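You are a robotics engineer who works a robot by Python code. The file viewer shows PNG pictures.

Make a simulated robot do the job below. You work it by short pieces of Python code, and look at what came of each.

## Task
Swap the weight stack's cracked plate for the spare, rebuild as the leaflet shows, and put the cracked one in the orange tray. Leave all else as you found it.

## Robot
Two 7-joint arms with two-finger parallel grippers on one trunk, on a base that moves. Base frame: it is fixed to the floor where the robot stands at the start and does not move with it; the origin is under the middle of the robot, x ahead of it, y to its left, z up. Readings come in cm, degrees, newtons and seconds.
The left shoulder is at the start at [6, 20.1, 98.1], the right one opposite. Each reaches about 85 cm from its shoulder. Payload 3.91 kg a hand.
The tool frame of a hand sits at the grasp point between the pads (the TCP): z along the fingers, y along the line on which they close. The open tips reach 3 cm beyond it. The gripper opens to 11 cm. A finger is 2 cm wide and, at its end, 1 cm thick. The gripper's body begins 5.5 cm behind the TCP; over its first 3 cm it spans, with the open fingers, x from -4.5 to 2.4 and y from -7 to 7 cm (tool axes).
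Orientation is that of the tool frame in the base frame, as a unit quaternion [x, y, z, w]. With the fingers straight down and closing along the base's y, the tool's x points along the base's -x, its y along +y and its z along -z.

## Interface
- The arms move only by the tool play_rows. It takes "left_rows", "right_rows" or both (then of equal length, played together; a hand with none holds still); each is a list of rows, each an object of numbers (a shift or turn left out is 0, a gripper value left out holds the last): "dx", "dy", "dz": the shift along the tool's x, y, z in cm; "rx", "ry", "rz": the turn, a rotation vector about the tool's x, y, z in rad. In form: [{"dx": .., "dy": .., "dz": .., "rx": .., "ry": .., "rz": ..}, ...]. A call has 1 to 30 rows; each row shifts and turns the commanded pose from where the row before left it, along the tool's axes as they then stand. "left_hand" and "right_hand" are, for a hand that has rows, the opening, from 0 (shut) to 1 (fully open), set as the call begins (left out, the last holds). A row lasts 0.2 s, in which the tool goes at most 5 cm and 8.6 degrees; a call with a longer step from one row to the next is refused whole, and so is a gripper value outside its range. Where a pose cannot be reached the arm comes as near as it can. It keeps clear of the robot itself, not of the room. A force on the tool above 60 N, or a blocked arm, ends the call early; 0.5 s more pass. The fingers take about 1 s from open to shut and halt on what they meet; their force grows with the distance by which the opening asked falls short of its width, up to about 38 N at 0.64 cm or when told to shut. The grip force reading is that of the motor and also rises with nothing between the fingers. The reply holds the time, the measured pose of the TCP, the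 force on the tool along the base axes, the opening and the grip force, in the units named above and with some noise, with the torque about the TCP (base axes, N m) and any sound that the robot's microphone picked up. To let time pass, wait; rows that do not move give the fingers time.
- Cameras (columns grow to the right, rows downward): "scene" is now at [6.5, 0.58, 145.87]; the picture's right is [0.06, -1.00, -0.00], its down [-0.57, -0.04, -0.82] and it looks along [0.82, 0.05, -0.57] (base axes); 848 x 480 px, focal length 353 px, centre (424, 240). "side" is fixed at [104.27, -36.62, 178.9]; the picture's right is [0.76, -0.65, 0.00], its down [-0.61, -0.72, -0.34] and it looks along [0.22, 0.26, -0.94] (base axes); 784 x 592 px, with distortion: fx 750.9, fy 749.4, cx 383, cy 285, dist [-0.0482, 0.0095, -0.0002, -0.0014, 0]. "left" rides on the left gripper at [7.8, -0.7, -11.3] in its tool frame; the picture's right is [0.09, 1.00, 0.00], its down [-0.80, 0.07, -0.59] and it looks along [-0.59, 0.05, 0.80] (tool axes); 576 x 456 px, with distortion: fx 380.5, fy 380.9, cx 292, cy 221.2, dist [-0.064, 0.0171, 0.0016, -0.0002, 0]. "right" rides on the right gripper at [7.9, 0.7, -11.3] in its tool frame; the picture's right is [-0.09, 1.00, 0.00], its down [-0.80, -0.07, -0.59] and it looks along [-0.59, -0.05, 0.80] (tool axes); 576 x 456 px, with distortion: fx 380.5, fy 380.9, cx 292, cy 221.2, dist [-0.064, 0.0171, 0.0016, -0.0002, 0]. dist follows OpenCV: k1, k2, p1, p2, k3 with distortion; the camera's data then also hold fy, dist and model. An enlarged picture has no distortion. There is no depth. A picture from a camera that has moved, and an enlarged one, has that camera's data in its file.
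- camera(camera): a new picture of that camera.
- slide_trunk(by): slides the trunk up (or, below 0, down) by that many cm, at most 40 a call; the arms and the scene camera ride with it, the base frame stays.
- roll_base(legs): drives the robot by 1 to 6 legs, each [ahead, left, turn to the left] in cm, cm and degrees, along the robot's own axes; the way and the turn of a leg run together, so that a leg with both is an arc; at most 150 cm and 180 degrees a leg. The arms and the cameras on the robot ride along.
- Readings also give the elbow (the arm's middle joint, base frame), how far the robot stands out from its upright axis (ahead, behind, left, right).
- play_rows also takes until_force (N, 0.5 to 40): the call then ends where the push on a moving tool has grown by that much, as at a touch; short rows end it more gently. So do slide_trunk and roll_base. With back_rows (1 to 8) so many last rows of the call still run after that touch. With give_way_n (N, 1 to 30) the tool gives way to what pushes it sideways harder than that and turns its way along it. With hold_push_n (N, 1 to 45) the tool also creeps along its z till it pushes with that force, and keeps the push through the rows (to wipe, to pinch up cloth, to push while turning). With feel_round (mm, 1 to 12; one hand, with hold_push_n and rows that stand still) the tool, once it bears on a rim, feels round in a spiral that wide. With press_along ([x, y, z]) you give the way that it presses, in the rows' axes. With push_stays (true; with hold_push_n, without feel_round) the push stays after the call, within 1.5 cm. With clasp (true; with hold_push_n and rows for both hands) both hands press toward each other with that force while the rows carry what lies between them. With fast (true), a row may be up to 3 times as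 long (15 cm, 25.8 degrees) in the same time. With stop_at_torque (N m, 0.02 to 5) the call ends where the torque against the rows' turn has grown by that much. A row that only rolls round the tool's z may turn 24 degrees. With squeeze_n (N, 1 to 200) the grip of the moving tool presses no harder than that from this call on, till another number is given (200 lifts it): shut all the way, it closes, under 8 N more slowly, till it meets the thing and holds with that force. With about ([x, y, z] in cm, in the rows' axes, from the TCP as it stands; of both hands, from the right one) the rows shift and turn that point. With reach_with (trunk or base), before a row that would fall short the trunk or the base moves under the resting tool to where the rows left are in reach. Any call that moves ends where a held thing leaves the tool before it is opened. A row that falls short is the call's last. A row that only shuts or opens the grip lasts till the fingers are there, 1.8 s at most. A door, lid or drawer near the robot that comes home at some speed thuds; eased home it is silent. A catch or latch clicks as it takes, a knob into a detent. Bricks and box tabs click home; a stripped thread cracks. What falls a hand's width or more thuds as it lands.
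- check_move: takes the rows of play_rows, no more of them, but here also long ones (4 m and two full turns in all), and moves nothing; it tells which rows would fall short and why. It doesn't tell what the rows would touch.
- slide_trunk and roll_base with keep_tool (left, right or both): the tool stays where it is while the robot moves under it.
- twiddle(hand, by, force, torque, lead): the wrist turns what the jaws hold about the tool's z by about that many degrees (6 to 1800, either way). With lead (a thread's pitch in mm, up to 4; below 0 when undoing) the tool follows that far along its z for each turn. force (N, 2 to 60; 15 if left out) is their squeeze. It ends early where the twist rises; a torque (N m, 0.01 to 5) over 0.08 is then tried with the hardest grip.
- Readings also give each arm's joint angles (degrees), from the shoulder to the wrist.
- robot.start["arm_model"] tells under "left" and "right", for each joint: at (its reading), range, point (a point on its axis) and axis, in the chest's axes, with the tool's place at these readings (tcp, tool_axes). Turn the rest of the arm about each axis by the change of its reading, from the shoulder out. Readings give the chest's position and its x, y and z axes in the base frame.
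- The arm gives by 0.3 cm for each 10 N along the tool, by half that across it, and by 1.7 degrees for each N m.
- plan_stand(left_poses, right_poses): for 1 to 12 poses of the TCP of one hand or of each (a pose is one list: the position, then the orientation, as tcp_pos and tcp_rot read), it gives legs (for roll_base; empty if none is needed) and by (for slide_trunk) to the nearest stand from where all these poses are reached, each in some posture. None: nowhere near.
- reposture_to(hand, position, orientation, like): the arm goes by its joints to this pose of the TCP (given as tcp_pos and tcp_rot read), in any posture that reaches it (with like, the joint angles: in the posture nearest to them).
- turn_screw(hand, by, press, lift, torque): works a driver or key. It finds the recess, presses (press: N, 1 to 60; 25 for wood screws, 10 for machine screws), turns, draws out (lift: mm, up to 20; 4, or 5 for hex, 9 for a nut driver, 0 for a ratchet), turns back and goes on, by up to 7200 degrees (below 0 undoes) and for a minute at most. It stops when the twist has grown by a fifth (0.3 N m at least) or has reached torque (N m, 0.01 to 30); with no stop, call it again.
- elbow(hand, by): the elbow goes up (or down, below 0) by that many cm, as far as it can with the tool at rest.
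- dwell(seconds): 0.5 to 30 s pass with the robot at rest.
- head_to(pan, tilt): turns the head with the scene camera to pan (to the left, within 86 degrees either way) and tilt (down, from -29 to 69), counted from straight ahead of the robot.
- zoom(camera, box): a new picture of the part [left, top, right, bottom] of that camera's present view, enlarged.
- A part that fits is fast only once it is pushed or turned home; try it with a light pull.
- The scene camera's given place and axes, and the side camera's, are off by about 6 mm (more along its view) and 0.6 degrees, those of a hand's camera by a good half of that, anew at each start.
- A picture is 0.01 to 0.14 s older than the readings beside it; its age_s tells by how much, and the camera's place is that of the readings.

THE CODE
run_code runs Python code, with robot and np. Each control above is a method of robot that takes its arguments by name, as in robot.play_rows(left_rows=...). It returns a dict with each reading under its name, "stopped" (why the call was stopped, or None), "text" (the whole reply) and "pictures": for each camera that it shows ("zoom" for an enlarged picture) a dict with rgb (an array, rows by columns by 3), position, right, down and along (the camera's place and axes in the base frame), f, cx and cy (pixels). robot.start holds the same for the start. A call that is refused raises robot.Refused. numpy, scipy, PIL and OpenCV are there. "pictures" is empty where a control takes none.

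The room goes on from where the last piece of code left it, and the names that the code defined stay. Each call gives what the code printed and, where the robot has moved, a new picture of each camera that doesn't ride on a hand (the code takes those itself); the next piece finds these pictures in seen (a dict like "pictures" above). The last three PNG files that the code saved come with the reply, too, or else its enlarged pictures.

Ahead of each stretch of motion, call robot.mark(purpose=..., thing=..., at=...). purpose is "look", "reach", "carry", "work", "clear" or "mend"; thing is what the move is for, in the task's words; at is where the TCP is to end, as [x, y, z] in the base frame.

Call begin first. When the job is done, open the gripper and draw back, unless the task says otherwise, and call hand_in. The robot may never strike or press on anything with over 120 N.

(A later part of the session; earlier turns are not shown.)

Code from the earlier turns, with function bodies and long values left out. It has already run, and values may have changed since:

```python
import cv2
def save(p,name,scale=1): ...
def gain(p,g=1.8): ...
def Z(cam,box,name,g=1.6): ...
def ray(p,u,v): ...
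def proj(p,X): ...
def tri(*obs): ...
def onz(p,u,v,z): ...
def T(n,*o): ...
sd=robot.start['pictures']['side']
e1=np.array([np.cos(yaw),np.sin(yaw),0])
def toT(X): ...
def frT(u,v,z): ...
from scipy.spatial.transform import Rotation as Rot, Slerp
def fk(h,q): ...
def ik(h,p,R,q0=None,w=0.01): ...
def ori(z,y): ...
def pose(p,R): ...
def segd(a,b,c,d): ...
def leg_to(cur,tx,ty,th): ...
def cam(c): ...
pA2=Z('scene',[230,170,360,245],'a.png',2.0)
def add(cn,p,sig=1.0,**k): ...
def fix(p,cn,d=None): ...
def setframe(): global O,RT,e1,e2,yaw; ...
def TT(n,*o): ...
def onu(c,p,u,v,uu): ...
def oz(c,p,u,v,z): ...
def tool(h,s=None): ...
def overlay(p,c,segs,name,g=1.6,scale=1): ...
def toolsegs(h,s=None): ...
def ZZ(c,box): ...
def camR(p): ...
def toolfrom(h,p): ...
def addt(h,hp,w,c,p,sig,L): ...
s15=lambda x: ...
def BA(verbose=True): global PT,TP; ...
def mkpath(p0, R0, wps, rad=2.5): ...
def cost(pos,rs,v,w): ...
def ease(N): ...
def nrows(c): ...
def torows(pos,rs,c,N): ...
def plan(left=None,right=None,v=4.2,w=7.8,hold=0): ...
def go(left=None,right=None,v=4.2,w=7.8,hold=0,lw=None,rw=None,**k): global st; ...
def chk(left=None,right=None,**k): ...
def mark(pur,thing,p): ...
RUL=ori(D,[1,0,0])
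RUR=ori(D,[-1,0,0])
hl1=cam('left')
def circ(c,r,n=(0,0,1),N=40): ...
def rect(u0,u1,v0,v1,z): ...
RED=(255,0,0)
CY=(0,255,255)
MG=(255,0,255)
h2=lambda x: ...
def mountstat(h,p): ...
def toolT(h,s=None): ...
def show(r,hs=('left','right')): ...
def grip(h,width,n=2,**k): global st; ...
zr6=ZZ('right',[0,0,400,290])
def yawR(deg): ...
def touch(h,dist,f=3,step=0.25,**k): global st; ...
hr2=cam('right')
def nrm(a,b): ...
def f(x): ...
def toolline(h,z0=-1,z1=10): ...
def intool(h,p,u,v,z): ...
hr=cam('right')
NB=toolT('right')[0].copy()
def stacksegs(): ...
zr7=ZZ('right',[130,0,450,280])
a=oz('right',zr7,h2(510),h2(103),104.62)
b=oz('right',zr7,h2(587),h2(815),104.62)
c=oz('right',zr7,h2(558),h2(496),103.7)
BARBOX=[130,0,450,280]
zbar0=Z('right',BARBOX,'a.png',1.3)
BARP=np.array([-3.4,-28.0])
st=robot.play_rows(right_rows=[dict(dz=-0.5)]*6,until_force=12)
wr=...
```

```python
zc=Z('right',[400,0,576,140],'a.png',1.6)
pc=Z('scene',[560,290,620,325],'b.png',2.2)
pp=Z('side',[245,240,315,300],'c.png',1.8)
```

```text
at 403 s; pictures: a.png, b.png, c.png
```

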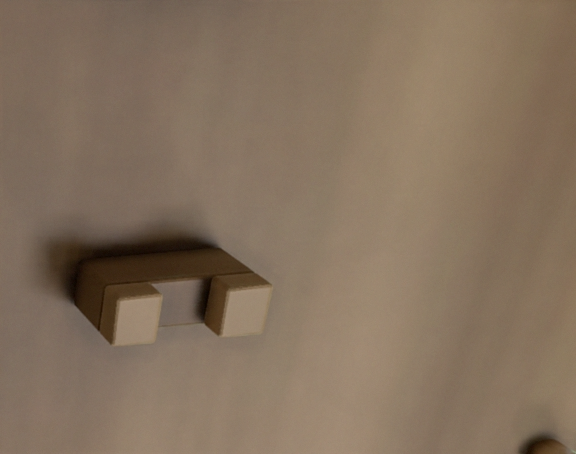

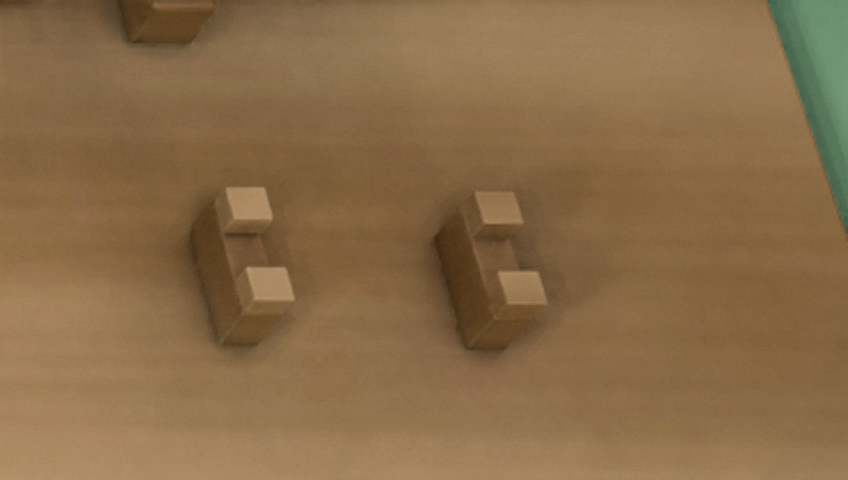

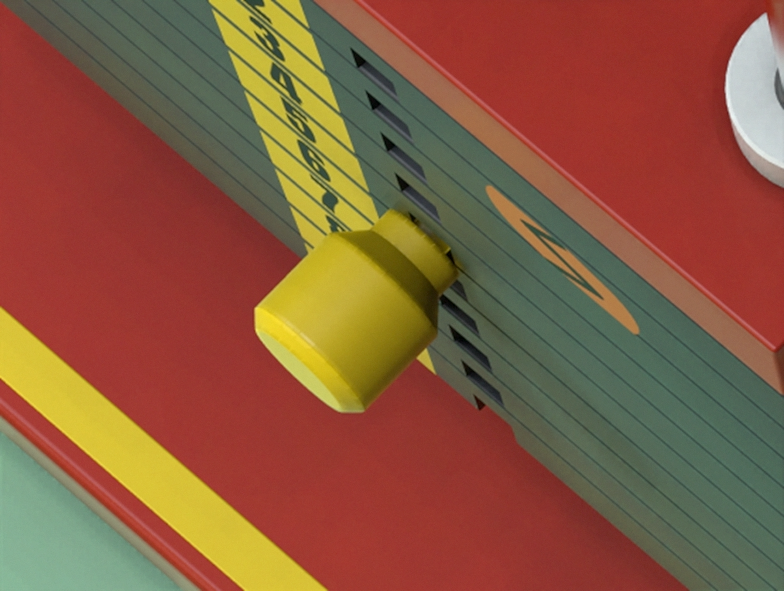

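```python
print('tip',oz('right',zr6,h2(617),h2(146),87.1))
print('sq',[oz('scene',pA2,u,v,78.45) for u,v in[(445,150),(487,149),(482,176),(439,177)]])
print('spare',[oz('scene',pA2,u,v,78.45) for u,v in[(272,117),(677,107),(662,211),(242,221),(591,159),(623,159)]])
print('knob',[oz('right',zbar0,u,v,87.15) for u,v in[(361,120),(402,118),(382,95),(382,143)]])
for z in(91,92,93): print('stand',z,[oz('scene',seen['scene'],u,v,z) for u,v in[(692,259),(703,259),(714,281)]],oz('side',sd,546,531,z),oz('side',sd,559,542,z))
def boxpts(x0,x1,y0,y1,z0,z1,s=1.0):
    g=np.meshgrid(*[np.linspace(a,b,max(2,int(np.ceil((b-a)/s))+1)) for a,b in((x0,x1),(y0,y1),(z0,z1))],indexing='ij')
    return np.stack([x.ravel() for x in g],1)
def handpts(w,held=None):
    P_={'fing':np.vstack([boxpts(-1,1,w/2,w/2+1.15,-5.5,3,.6),boxpts(-1,1,-w/2-1.15,-w/2,-5.5,3,.6)]),'body':boxpts(-4.5,2.4,-7,7,-8.5,-5.5,.8),
    'wrist':np.array([[4.2*np.cos(a),4.2*np.sin(a),z] for a in np.linspace(0,6.28,16) for z in np.arange(-25,-8,1.5)]),'cam':boxpts(6.6,10.5,-2.3,2.3,-14.5,-10.2,.8)}
    if held is not None:P_['held']=held
    return P_
WORLD={'rodL':(-.5,.5,5,6,90,104.65),'rodR':(-.5,.5,-6,-5,90,104.65),'top':(-2.7,2.7,-7.3,7.3,93.7,96.2),'eye':(-.8,.8,-1.8,1.8,95,100.4),'upper':(-2.7,2.7,-9,9,86,93.7),'lower':(-2.7,2.7,-11,11,77,86),'base':(-7,7,-12.2,12.2,70,77.3),
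'table':(-22.5,35,-58,43,70,75.9),'board':(-19.2,-1,-41,-15.5,70,79.2),'leaflet':(11,25,-57,-13.5,75,104),'stand':(-13,-4,-57,-43,75,94)}
def clear(h,wps,w,held=None,skip=()):
    pos,rs=mkpath(*toolT(h),wps);HP=handpts(w,held);out={}
    for i in range(0,len(pos),8):
        R=rs[i].as_matrix()
        for k,pts in HP.items():
            X=pts@R.T+pos[i]
            for n,b in WORLD.items():
                if n in skip: continue
                lo=np.array(b[0::2]);hi=np.array(b[1::2]);d=np.linalg.norm(np.maximum(0,np.maximum(lo-X,X-hi)),axis=1).min()
                if d<out.get((k,n),(9,))[0]:out[(k,n)]=(round(d,2),round(i/200,2))
    print({k:v for k,v in sorted(out.items(),key=lambda x:x[1]) if v[0]<3})
th=np.radians(32);zP=np.array([np.sin(th),0,-np.cos(th)]);RP=ori(zP,[0,1,0]);gP=np.array([-4.6,0,87.15])-2.0*zP
p,R=toolT('right');Rm=Slerp([0,1],Rot.from_matrix([RUR,RP]))
wr=[((p[0]-.3,p[1],87),RUR,3),((-12,-13,93),Rm(.65).as_matrix(),7),(gP-3.5*zP,RP)]
clear('right',wr+[(gP,RP)],4.0)
chk(right=wr+[(gP,RP),(gP-[4.5,0,0],RP)])
```

```text
tip [ 3.05  0.1  87.1 ]
sq [array([19.77, 31.12, 78.45]), array([19.86, 29.51, 78.45]), array([18.43, 29.39, 78.45]), array([18.34, 31.03, 78.45])]
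spare [array([21.42, 38.32, 78.45]), array([22.28, 22.51, 78.45]), array([16.75, 22.16, 78.45]), array([15.94, 37.96, 78.45]), array([19.4 , 25.37, 78.45]), array([19.43, 24.13, 78.45])]
knob [array([-3.69,  0.28, 87.15]), array([-5.6 ,  0.36, 87.15]), array([-4.67, -0.74, 87.15]), array([-4.67,  1.43, 87.15])]
stand 91 [array([ -6.57, -47.31,  91.  ]), array([ -6.54, -49.24,  91.  ]), array([-10.94, -49.09,  91.  ])] [ -7.61 -45.84  91.  ] [ -7.6  -47.67  91.  ]
stand 92 [array([ -7.25, -46.41,  92.  ]), array([ -7.21, -48.3 ,  92.  ]), array([-11.53, -48.15,  92.  ])] [ -7.77 -45.71  92.  ] [ -7.76 -47.51  92.  ]
stand 93 [array([ -7.92, -45.51,  93.  ]), array([ -7.89, -47.36,  93.  ]), array([-12.12, -47.21,  93.  ])] [ -7.92 -45.57  93.  ] [ -7.91 -47.36  93.  ]
{('fing', 'board'): (np.float64(0.0), 0.0), ('fing', 'upper'): (np.float64(0.52), 4.0), ('fing', 'lower'): (np.float64(0.98), 4.0), ('fing', 'table'): (np.float64(2.0), 0.0), ('body', 'top'): (np.float64(2.06), 4.0)}
19 rows: every row is in reach
at 403 s; pictures: scene, side
```

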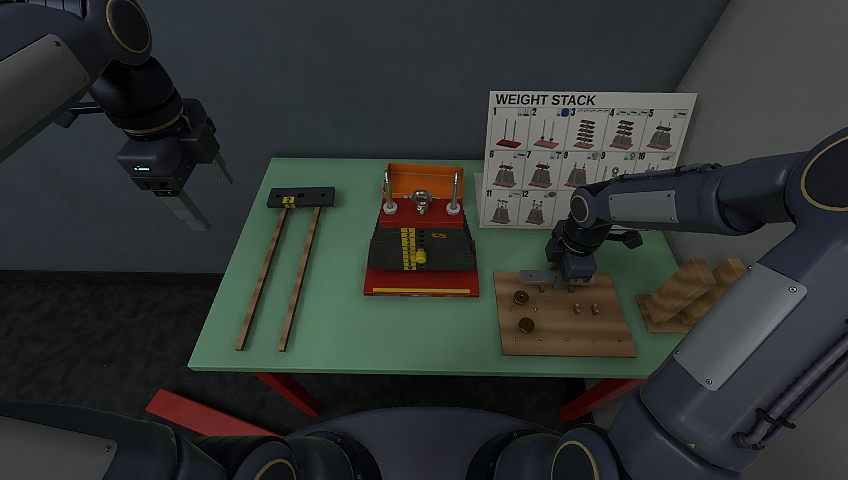

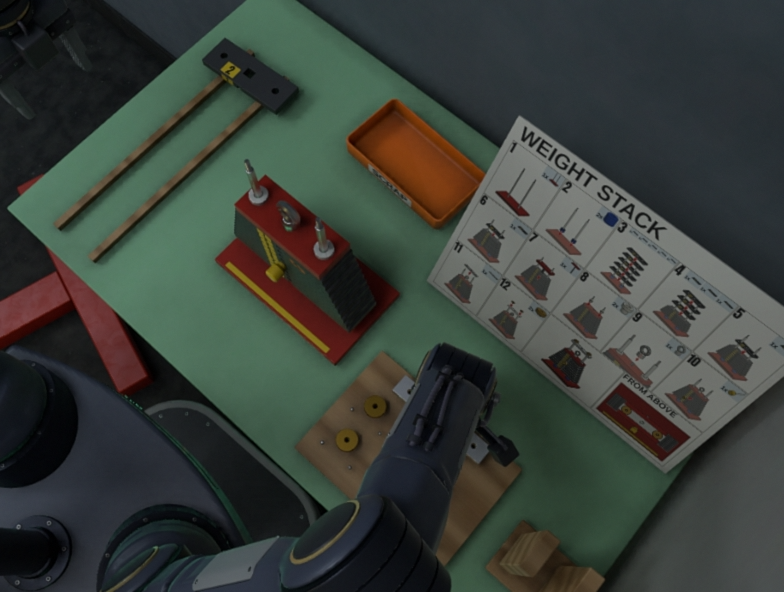

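```python
BARREST=toolT('right')[0].copy();BARREST_r=toolT('right',st)[0].copy()
mark('clear','crossbar',BARREST)
grip('right',4.0,n=1)
mark('reach','pin',gP)
go(right=wr)
kn=[(circ((u,0,87.15),1.0,(1,0,0)),RED) for u in(-3.55,-5.1)]+[(rect(-2.7,2.7,-7.25,7.25,95.5),CY),([frT(-2.7,-3,86.7),frT(-2.7,3,86.7)],CY)]
zp0=ZZ('right',[200,90,390,240]);overlay(zp0,'right',kn+toolline('right'),'a.png',1.3,1.5)
pB=Z('scene',[505,255,615,340],'b.png',2.0)
```

```text
> right joints allow a turn about the tool's z of: [320.0, -110.0]
t=403.3 right: p=[ -3.17 -27.95  80.81] z=[-0.002, -0.001, -1.0] yawy=179.9 F=[-0.51 -0.02  0.  ] M=[ 0.01  0.01 -0.01] w=3.98 g=0.1 q=[11.7, 30.0, 2.8, 109.0, -32.4, 42.3, -73.4]
    cam-pose right: p=[ -3.39 -28.13  80.86] z=[-0.001, 0.003, -1.0] yawy=179.9
  > right joints allow a turn about the tool's z of: [80.0, -270.0]
t=407.7 right: p=[-7.43  0.09 91.54] z=[0.535, -0.001, -0.845] yawy=90.0 F=[-0.01 -0.1  -0.6 ] M=[-0.03  0.01 -0.02] w=3.98 g=0.0 q=[-42.0, 28.3, 4.8, 120.3, -66.8, 43.0, 97.1]
    cam-pose right: p=[-7.22  0.14 91.8 ] z=[0.534, -0.001, -0.846] yawy=90.1
at 408 s; pictures: scene, side, a.png, b.png
```

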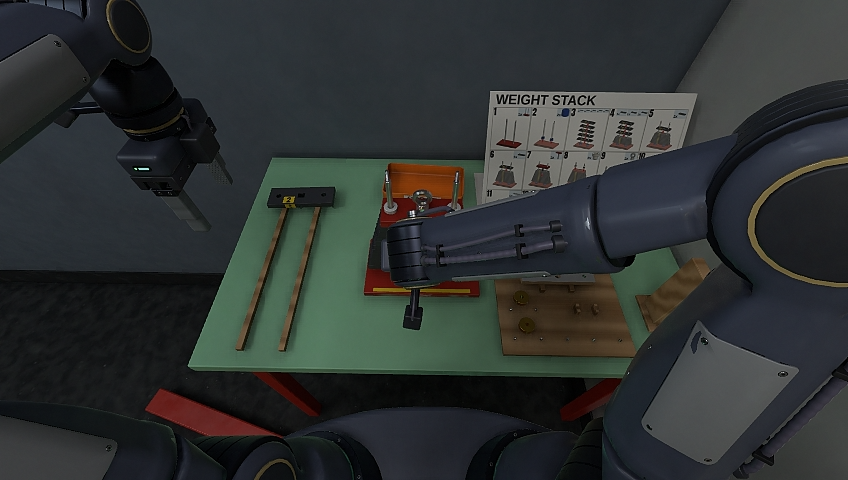

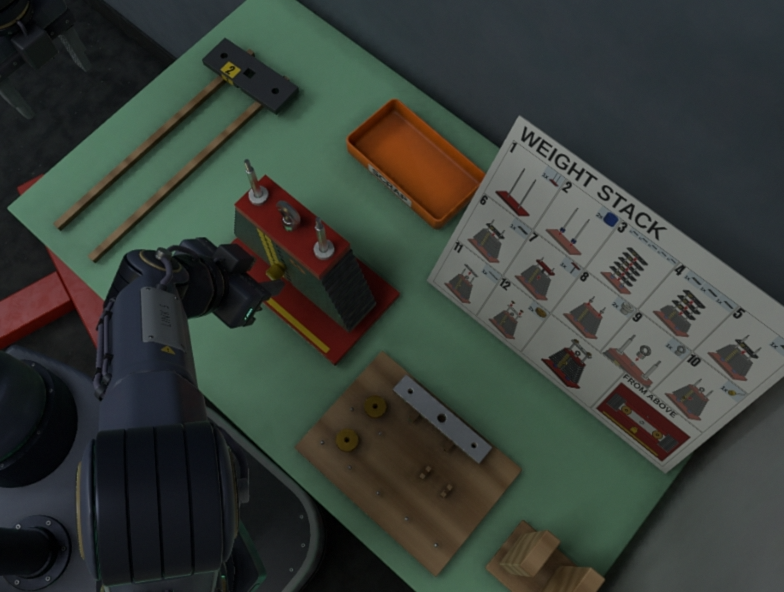

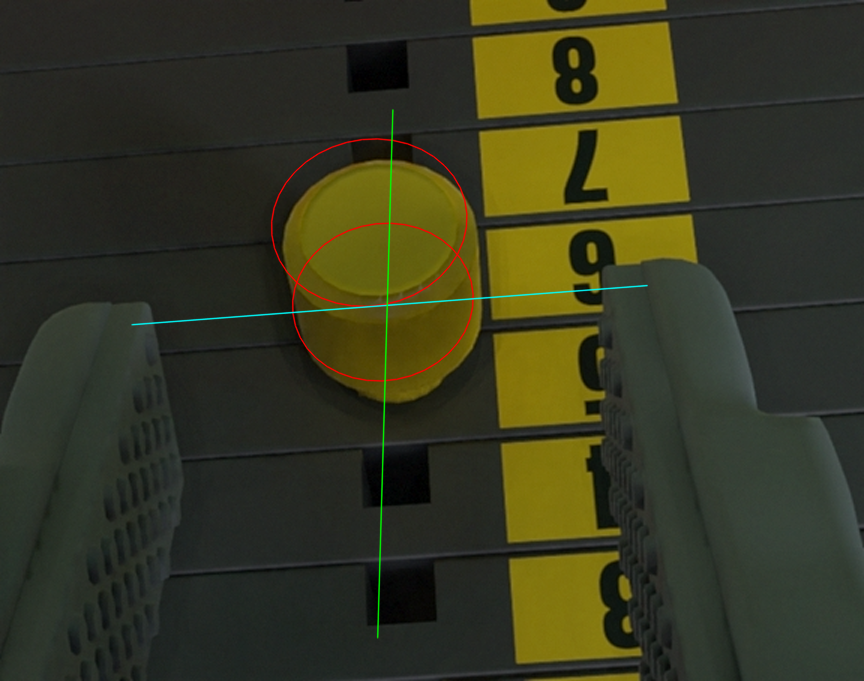

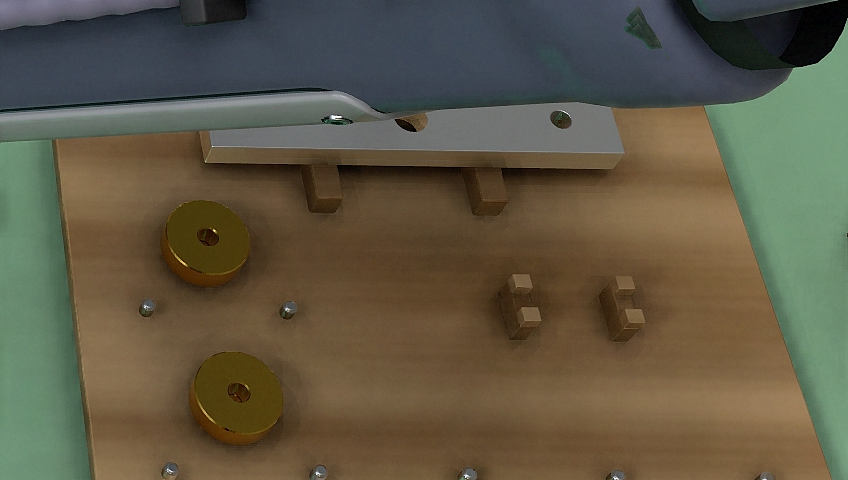

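```python
tg=gP+[0.05,0.12,0.2]
mark('reach','pin',gP)
go(right=[(tg,RP)],v=2.5)
if not st['stopped']: grip('right',0,n=3,squeeze_n=25)
PINBOX=[200,110,390,260]
zpin0=Z('right',PINBOX,'a.png',1.8);pinpose=toolT('right');pinread=toolT('right',st)
pp=Z('side',[235,235,315,305],'c.png',1.8)
```

```text
> right joints allow a turn about the tool's z of: [150.0, -270.0]
t=409.0 right: p=[-5.82 -0.05 88.79] z=[0.526, -0.003, -0.85] yawy=90.0 F=[ 0.55  0.32 -0.4 ] M=[0.   0.   0.03] w=3.98 g=0.1 q=[-40.7, 33.0, 2.2, 119.6, -71.8, 39.0, 100.6]
    cam-pose right: p=[-5.71 -0.05 88.89] z=[0.526, -0.002, -0.85] yawy=90.1
  > right joints allow a turn about the tool's z of: [150.0, -270.0]
t=410.7 right: p=[-5.92 -0.03 88.87] z=[0.528, -0.001, -0.849] yawy=89.9 F=[ 1.21 -0.69  1.9 ] M=[-0.02 -0.08 -0.02] w=1.88 g=22.5 q=[-41.0, 33.0, 2.1, 119.9, -72.2, 38.9, 101.4]
    cam-pose right: p=[-5.86 -0.03 89.01] z=[0.53, 0.001, -0.848] yawy=90.0
at 411 s; pictures: scene, side, a.png, c.png
```

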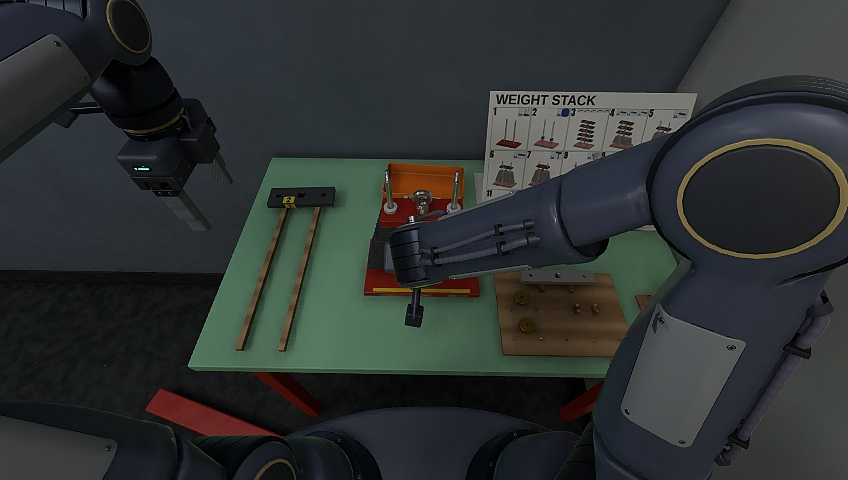

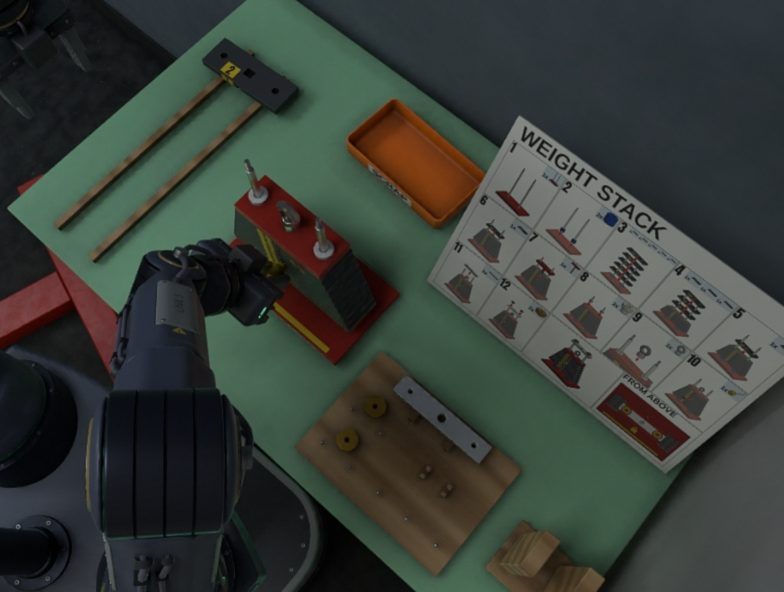

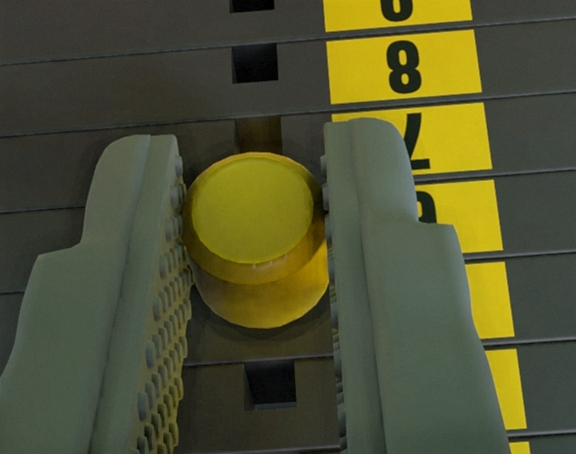

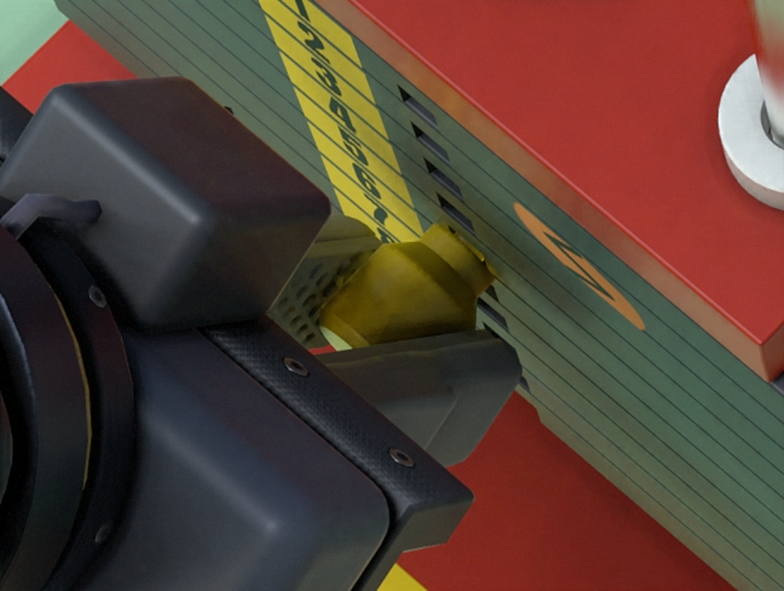

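```python
def straight(h,d,n,hold=0,**k):
    global st
    p,R=toolT(h);R2=toolT(h,st)[1];R=Rot.from_matrix([R,R2]).mean().as_matrix()
    w=np.diff(ease(n)[0]);rows=[dict(zip(('dx','dy','dz'),map(float,R.T@np.array(d,float)*x))) for x in w]+[dict(dz=0.)]*hold
    st=robot.play_rows(**{h+'_rows':rows},**k);show(st,[h]);return st
mark('work','pin',gP-[4.1,0,0])
straight('right',(-4.05,0,0),12,until_force=20)
zpin1=Z('right',PINBOX,'a.png',1.8)
pp=Z('side',[235,235,315,305],'c.png',1.8)
```

```text
> right joints allow a turn about the tool's z of: [120.0, -280.0]
t=413.5 right: p=[-9.94 -0.04 88.83] z=[0.528, 0.001, -0.849] yawy=90.0 F=[ 0.05 -0.31 -0.4 ] M=[ 0.04 -0.04  0.01] w=1.88 g=22.5 q=[-45.3, 30.6, 3.3, 125.4, -72.3, 40.4, 107.5]
    cam-pose right: p=[-10.02   0.09  88.95] z=[0.528, 0.001, -0.849] yawy=90.0
at 414 s; pictures: scene, side, a.png, c.png
```

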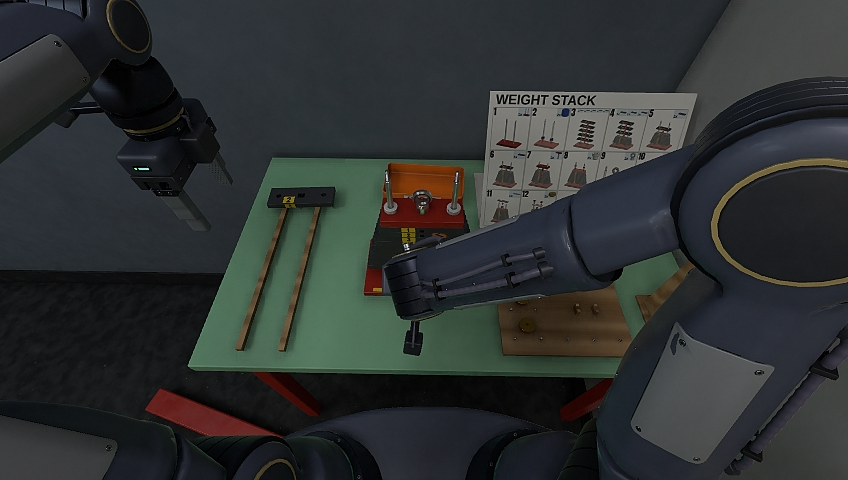

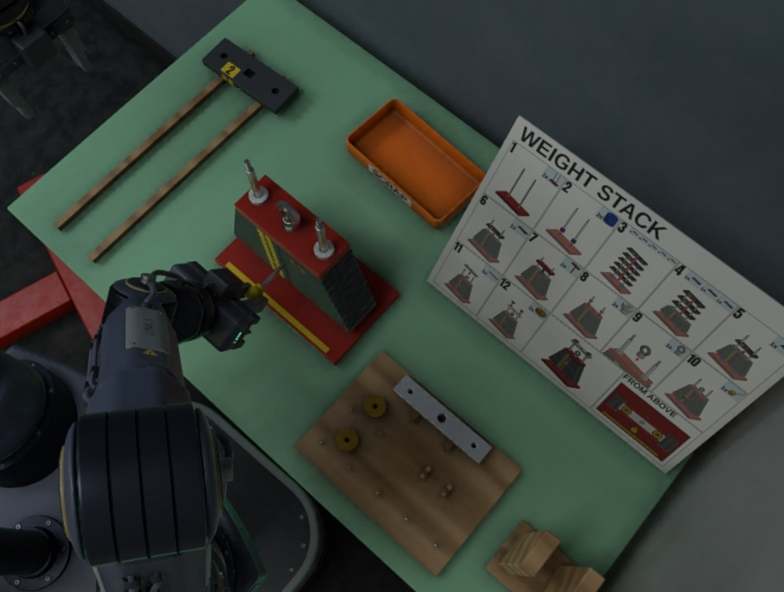

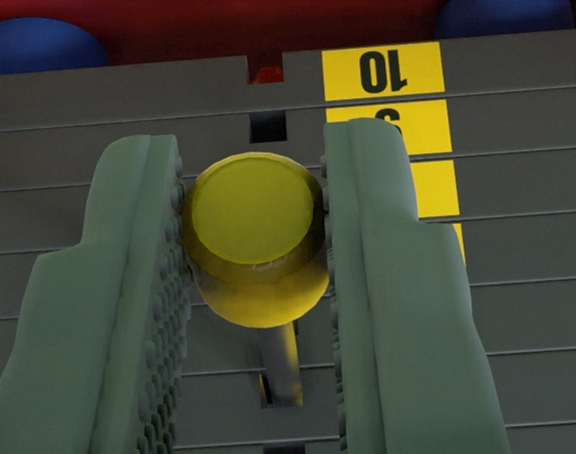

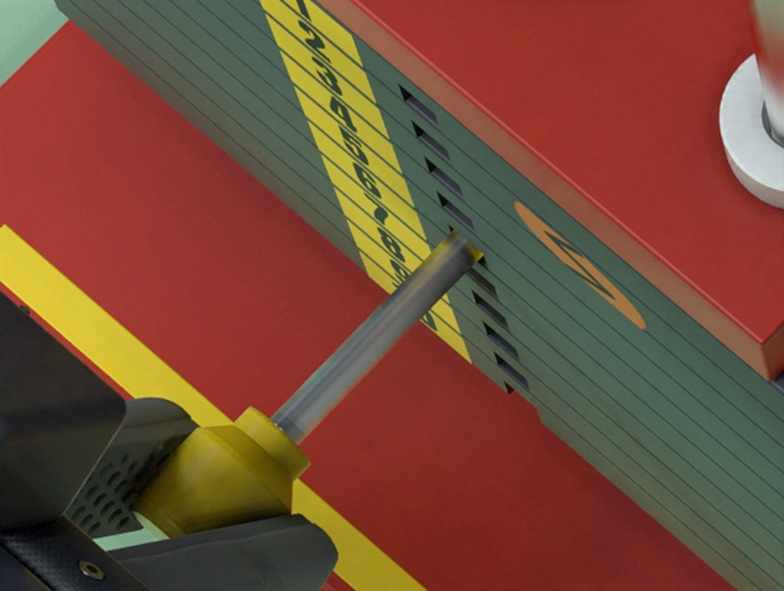

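```python
pinout=toolT('right');pinout_r=toolT('right',st)
mark('clear','pin',pinout[0])
grip('right',3.4,n=2)
PINS=[235,235,315,305]
pq0=Z('side',PINS,'a.png',1.8)
zpin2=Z('right',PINBOX,'b.png',1.8)
st=robot.dwell(seconds=3)
pq1=Z('side',PINS,'c.png',1.8)
def knobc(p):
    a=cv2.GaussianBlur(p['rgb'],(5,5),0).astype(int);m=((a[...,0]-a[...,2]>35)&(a[...,1]-a[...,2]>30)&(abs(a[...,0]-a[...,1])<30))
    m[:400]=0;m[:,:215]=0;m[:,320:]=0;m[490:]=0;y,x=np.nonzero(m);return x.mean(),y.mean(),len(x)
print(knobc(pp),knobc(pq0),knobc(pq1))
```

```text
> right joints allow a turn about the tool's z of: [120.0, -280.0]
t=414.5 right: p=[-9.82 -0.   88.92] z=[0.527, 0.001, -0.85] yawy=90.0 F=[0.67 0.41 0.1 ] M=[0.02 0.01 0.  ] w=3.37 g=0.2 q=[-45.1, 30.6, 3.3, 125.3, -72.1, 40.5, 107.1]
    cam-pose right: p=[-9.94 -0.04 88.93] z=[0.527, -0.0, -0.85] yawy=90.1
(np.float64(250.96937618147447), np.float64(452.2164461247637), 5290) (np.float64(251.50567292644757), np.float64(454.32726917057903), 5112) (np.float64(251.8078712679333), np.float64(454.4928266770066), 5158)
at 418 s; pictures: scene, side, a.png, b.png, c.png
```

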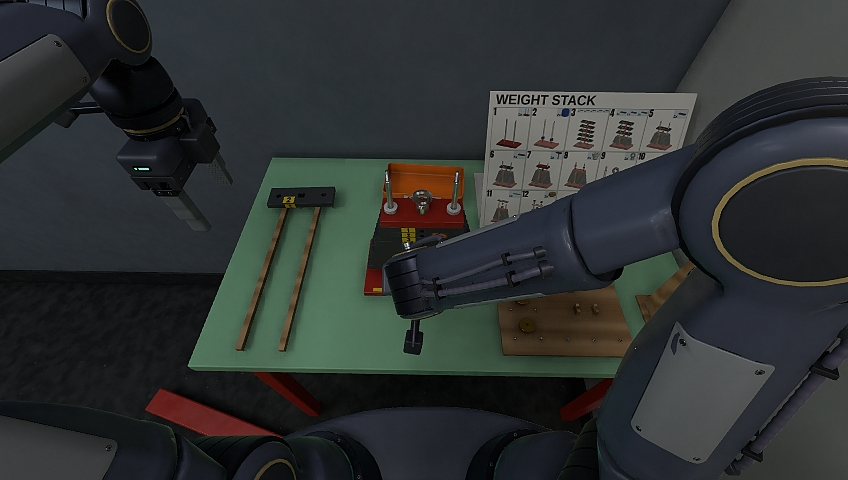

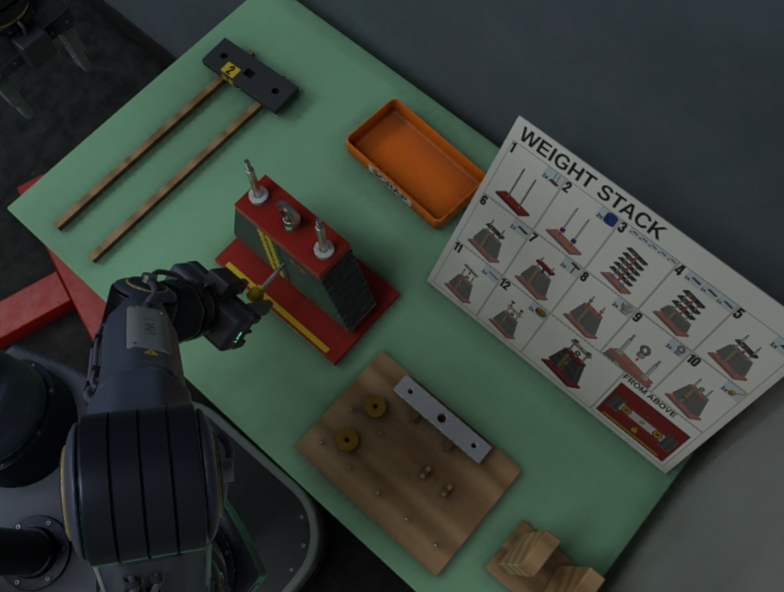

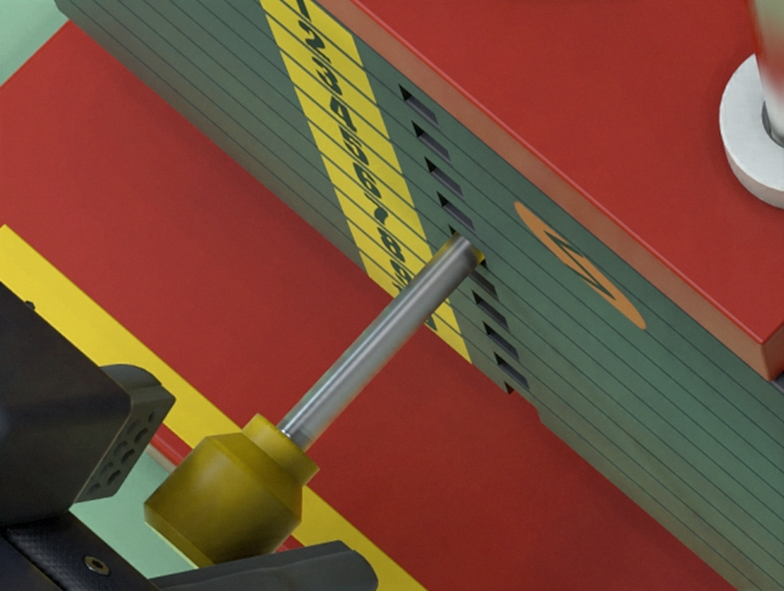

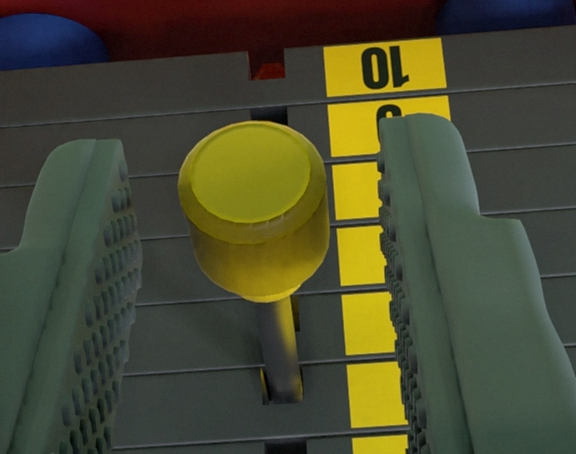

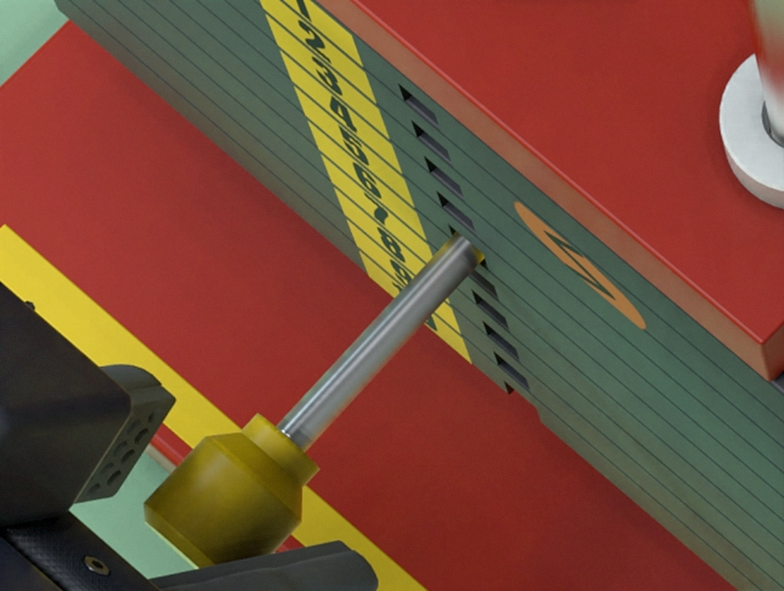

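```python
TT('led',('right',zr6,h2(690),h2(797)),('right',hr2,s15(333),s15(393)))
TT('432',('right',zr6,h2(945),h2(776)),('right',hr,s15(432),s15(407)))
print('robot',toT([73.49,-8.63,0]))
for z in (60,65,70,75,80,85):
    print(z,'zr6 lower edge',oz('right',zr6,h2(860),h2(735),z),'scene',oz('scene',seen['scene'],420,407,z),'side',oz('side',sd,175,452,z),'hl1',oz('left',hl1,s15(188),s15(280),z))
save(gain(hr2,2.5),'a.png',1.5);save(gain(hl1,1.6),'b.png',1.5)
```

```text
led [-26.72   4.5   80.56] [0.11, 0.11]
432 [-27.89  -8.09  78.97] [0.04, 0.04]
robot [-47.22  -1.67   0.  ]
60 zr6 lower edge [-40.47  -2.89  60.  ] scene [-25.06  -0.02  60.  ] side [-31.52   1.06  60.  ] hl1 [-35.91  -1.7   60.  ]
65 zr6 lower edge [-36.33  -3.2   65.  ] scene [-26.05  -0.06  65.  ] side [-31.1  -0.4  65. ] hl1 [-33.57   1.59  65.  ]
70 zr6 lower edge [-32.19  -3.52  70.  ] scene [-27.03  -0.1   70.  ] side [-30.68  -1.86  70.  ] hl1 [-31.23   4.89  70.  ]
75 zr6 lower edge [-28.06  -3.83  75.  ] scene [-28.01  -0.14  75.  ] side [-30.25  -3.33  75.  ] hl1 [-28.89   8.18  75.  ]
80 zr6 lower edge [-23.92  -4.15  80.  ] scene [-29.    -0.18  80.  ] side [-29.83  -4.79  80.  ] hl1 [-26.55  11.48  80.  ]
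85 zr6 lower edge [-19.78  -4.46  85.  ] scene [-29.98  -0.22  85.  ] side [-29.4   -6.25  85.  ] hl1 [-24.22  14.77  85.  ]
at 418 s; pictures: a.png, b.png
```

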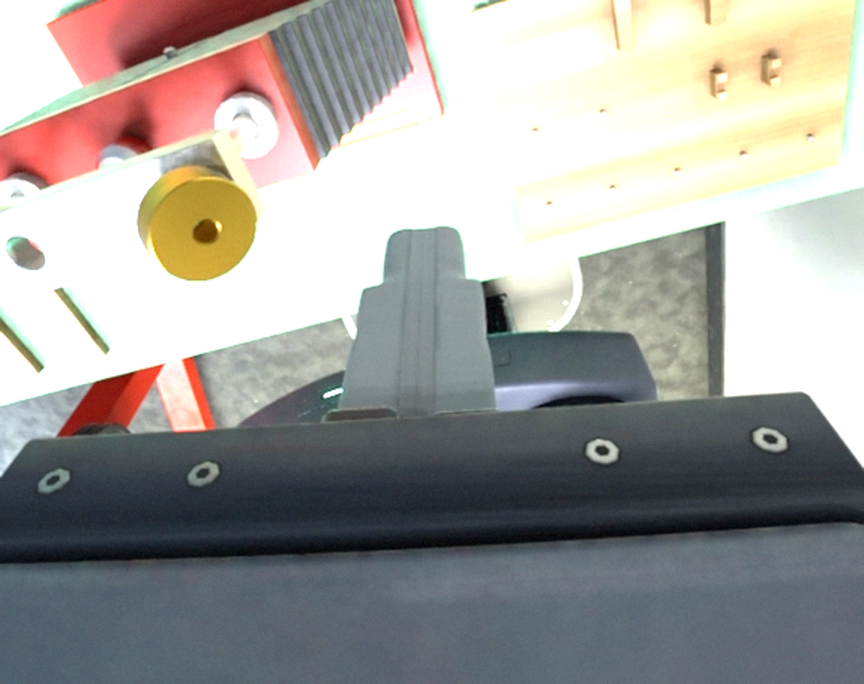

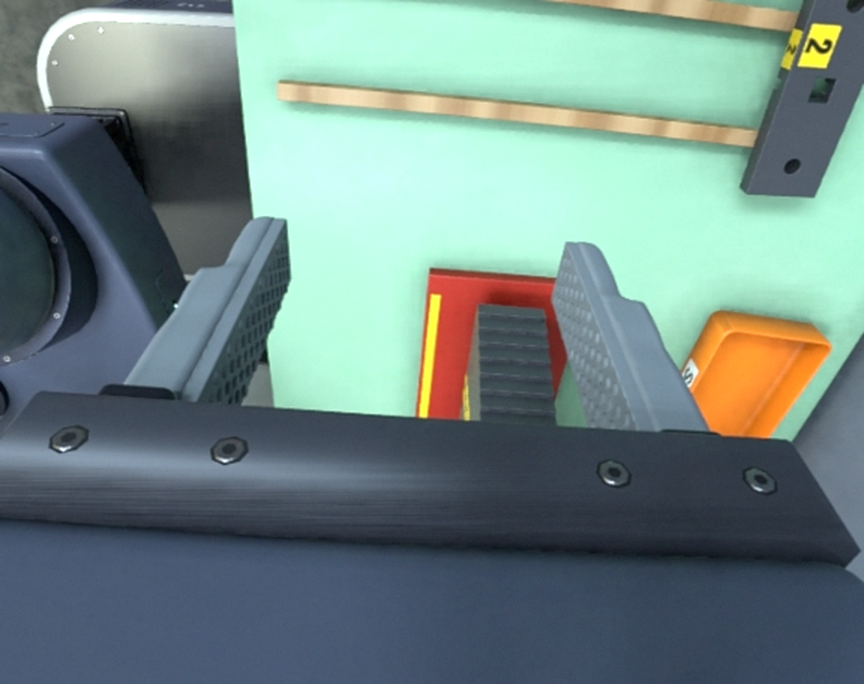

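```python
for h,n,p,R in [('left','p2',(0,0,94),RUL),('left','tray',(23.8,1.5,79.5),RUL),('left','spare',(19,30,80.5),RUL),('left','rail',(-2,30,80.5),RUL),('right','top',(0,0,97),RUR),('right','hi',(0,0,116),RUR),('right','hold',(-6,-26,116),RUR)]:
    S=np.array([-39.9,-1.5,108]);q,e=ik(h,np.array(p)-S,R);pts=[x+S for x in fk(h,q)[2]]
    c=min(segd(pts[i],pts[j],np.array([0,5.5,90]),np.array([0,5.5,104.6])) for i,j in((1,3),(3,5)))
    print(h,n,q.round(0),round(e,2),pts[3].round(0),round(c,1))
mark('clear','pin',(-9.9,0,98.9))
st=robot.slide_trunk(by=10);show(st)
if not st['stopped']:
    p,R=toolT('right')
    wr=[((-10,0,104),Slerp([0,1],Rot.from_matrix([R,RUR]))(.45).as_matrix(),5),((-7.3,0,110),RUR)]
    clear('right',wr,7.6)
    chk(right=wr)
```

```text
left p2 [-14.  43.  21. 106. -40.  53. -28.] 0.0 [-12.  22. 133.] 11.3
left tray [ -9.  83.  11.  41. -35.  64. -61.] 0.0 [ -1.  15. 113.] 9.8
left spare [ 21.  63.  15.  65. -41.  55. -80.] 0.0 [ -6.  34. 119.] 27.9
left rail [ 29.  41.   9. 116. -59.  29. -59.] 0.0 [-15.  38. 128.] 24.6
right top [-15.  43.  27. 101. -40.  60. -25.] 0.0 [-12. -24. 133.] 14.0
right hi [-22.  31.  30.  81. -27.  88. -35.] 0.0 [-18. -26. 138.] 32.4
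right hold [-14.  -4.  -3. 104. -20.  84. -76.] 0.0 [-36. -34. 140.] 43.7
t=419.3 left: p=[ -7.86  29.   117.87] z=[-0.002, -0.004, -1.0] yawy=-0.0 F=[1.22 0.02 0.1 ] M=[-0.01  0.    0.  ] w=7.6 g=0.0 q=[-2.6, 4.2, 0.6, 89.5, -20.0, 87.7, -87.1]
t=419.3 right: p=[-9.89 -0.03 98.72] z=[0.527, -0.0, -0.85] yawy=90.1 F=[ 0.49 -0.07  0.8 ] M=[-0.01 -0.01  0.  ] w=3.37 g=0.1 q=[-44.9, 30.7, 3.6, 125.4, -72.3, 40.6, 107.4]
    cam-pose left: p=[ -7.83  29.15 117.93] z=[-0.002, -0.005, -1.0] yawy=-0.2
    cam-pose right: p=[-10.04   0.15  98.87] z=[0.528, -0.0, -0.849] yawy=90.1
{}
16 rows: every row is in reach
at 419 s; pictures: scene, side
```

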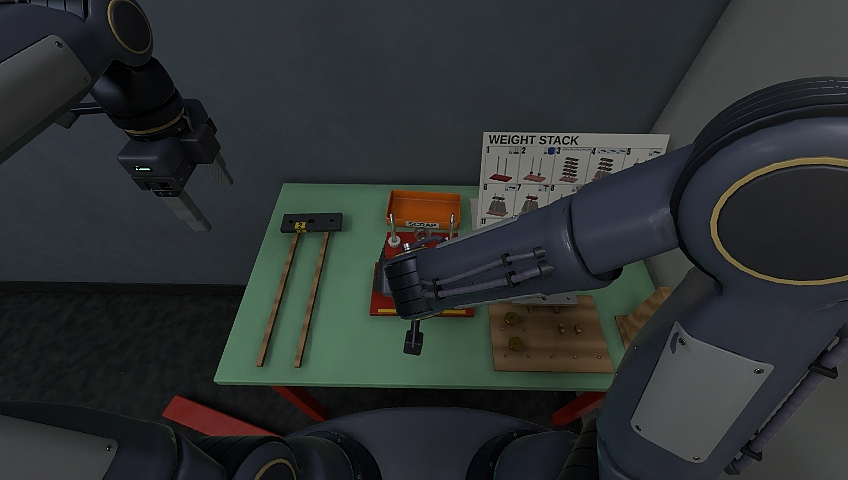

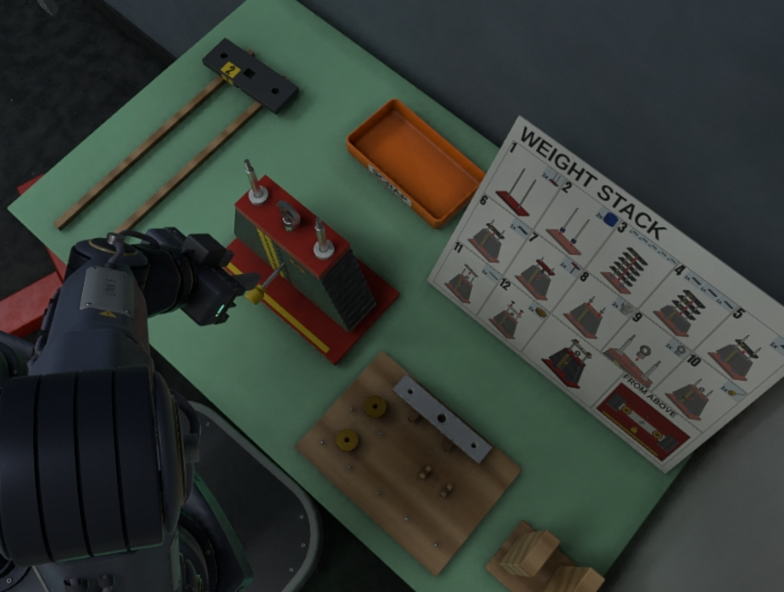

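```python
p,R=toolT('right')
wr=[((-10,0,103),Slerp([0,1],Rot.from_matrix([R,RUR]))(.5).as_matrix(),4),((-7.3,0,107),RUR)]
clear('right',wr,7.6)
mark('reach','top plate',(0,0,107))
go(right=wr,rw=7.4)
if not st['stopped']:
    cur=st['robot x, y, heading'];t=np.array([cur[0],cur[1],0])+7.3*e1
    st=robot.roll_base(legs=[leg_to(cur,t[0],t[1],cur[2])]);show(st);print(st['robot x, y, heading'],toT([*st['robot x, y, heading'][:2],0]))
def rodsegs(): return [(circ((0,s*5.5,104.62),.22),RED) for s in(1,-1)]+[(circ((0,s*5.5,102.7),.5),RED) for s in(1,-1)]
zr8=ZZ('right',[130,0,450,280]);overlay(zr8,'right',rodsegs()+[(rect(-2.75,2.75,-7.25,7.25,95.5),CY)]+[(circ((0,s*5.5,96.1),1.15),MG) for s in(1,-1)]+toolline('right',0,14),'a.png',1.3,2)
```

```text
{}
  > right joints allow a turn about the tool's z of: [280.0, -170.0]
t=422.9 right: p=[ -7.24  -0.26 106.94] z=[0.005, 0.004, -1.0] yawy=-179.8 F=[ 0.96 -0.35 -0.1 ] M=[ 0.03 -0.    0.02] w=7.36 g=0.0 q=[-13.9, 33.0, 32.8, 95.9, -32.9, 73.7, -29.8]
    cam-pose right: p=[ -7.48  -0.07 107.08] z=[0.003, 0.002, -1.0] yawy=-179.8
t=424.5 left: p=[ -0.62  29.18 117.92] z=[-0.002, -0.001, -1.0] yawy=0.2 F=[ 0.59 -0.8  -0.1 ] M=[ 0.01 -0.02 -0.02] w=7.6 g=0.1 q=[-2.6, 4.0, 0.6, 89.4, -20.0, 87.9, -87.1]
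t=424.5 right: p=[  0.09  -0.06 106.95] z=[0.005, 0.004, -1.0] yawy=-179.8 F=[-0.24 -0.27  0.5 ] M=[0.01 0.02 0.03] w=7.36 g=0.0 q=[-13.9, 33.0, 32.8, 96.0, -32.9, 73.7, -29.8]
    cam-pose left: p=[ -0.5   29.37 117.88] z=[-0.002, -0.004, -1.0] yawy=-0.0
    cam-pose right: p=[  0.07   0.05 107.17] z=[0.001, 0.002, -1.0] yawy=-179.8
[80.94, -7.06, 10.1] [-39.62  -1.22   0.  ]
at 424 s; pictures: scene, side, a.png
```

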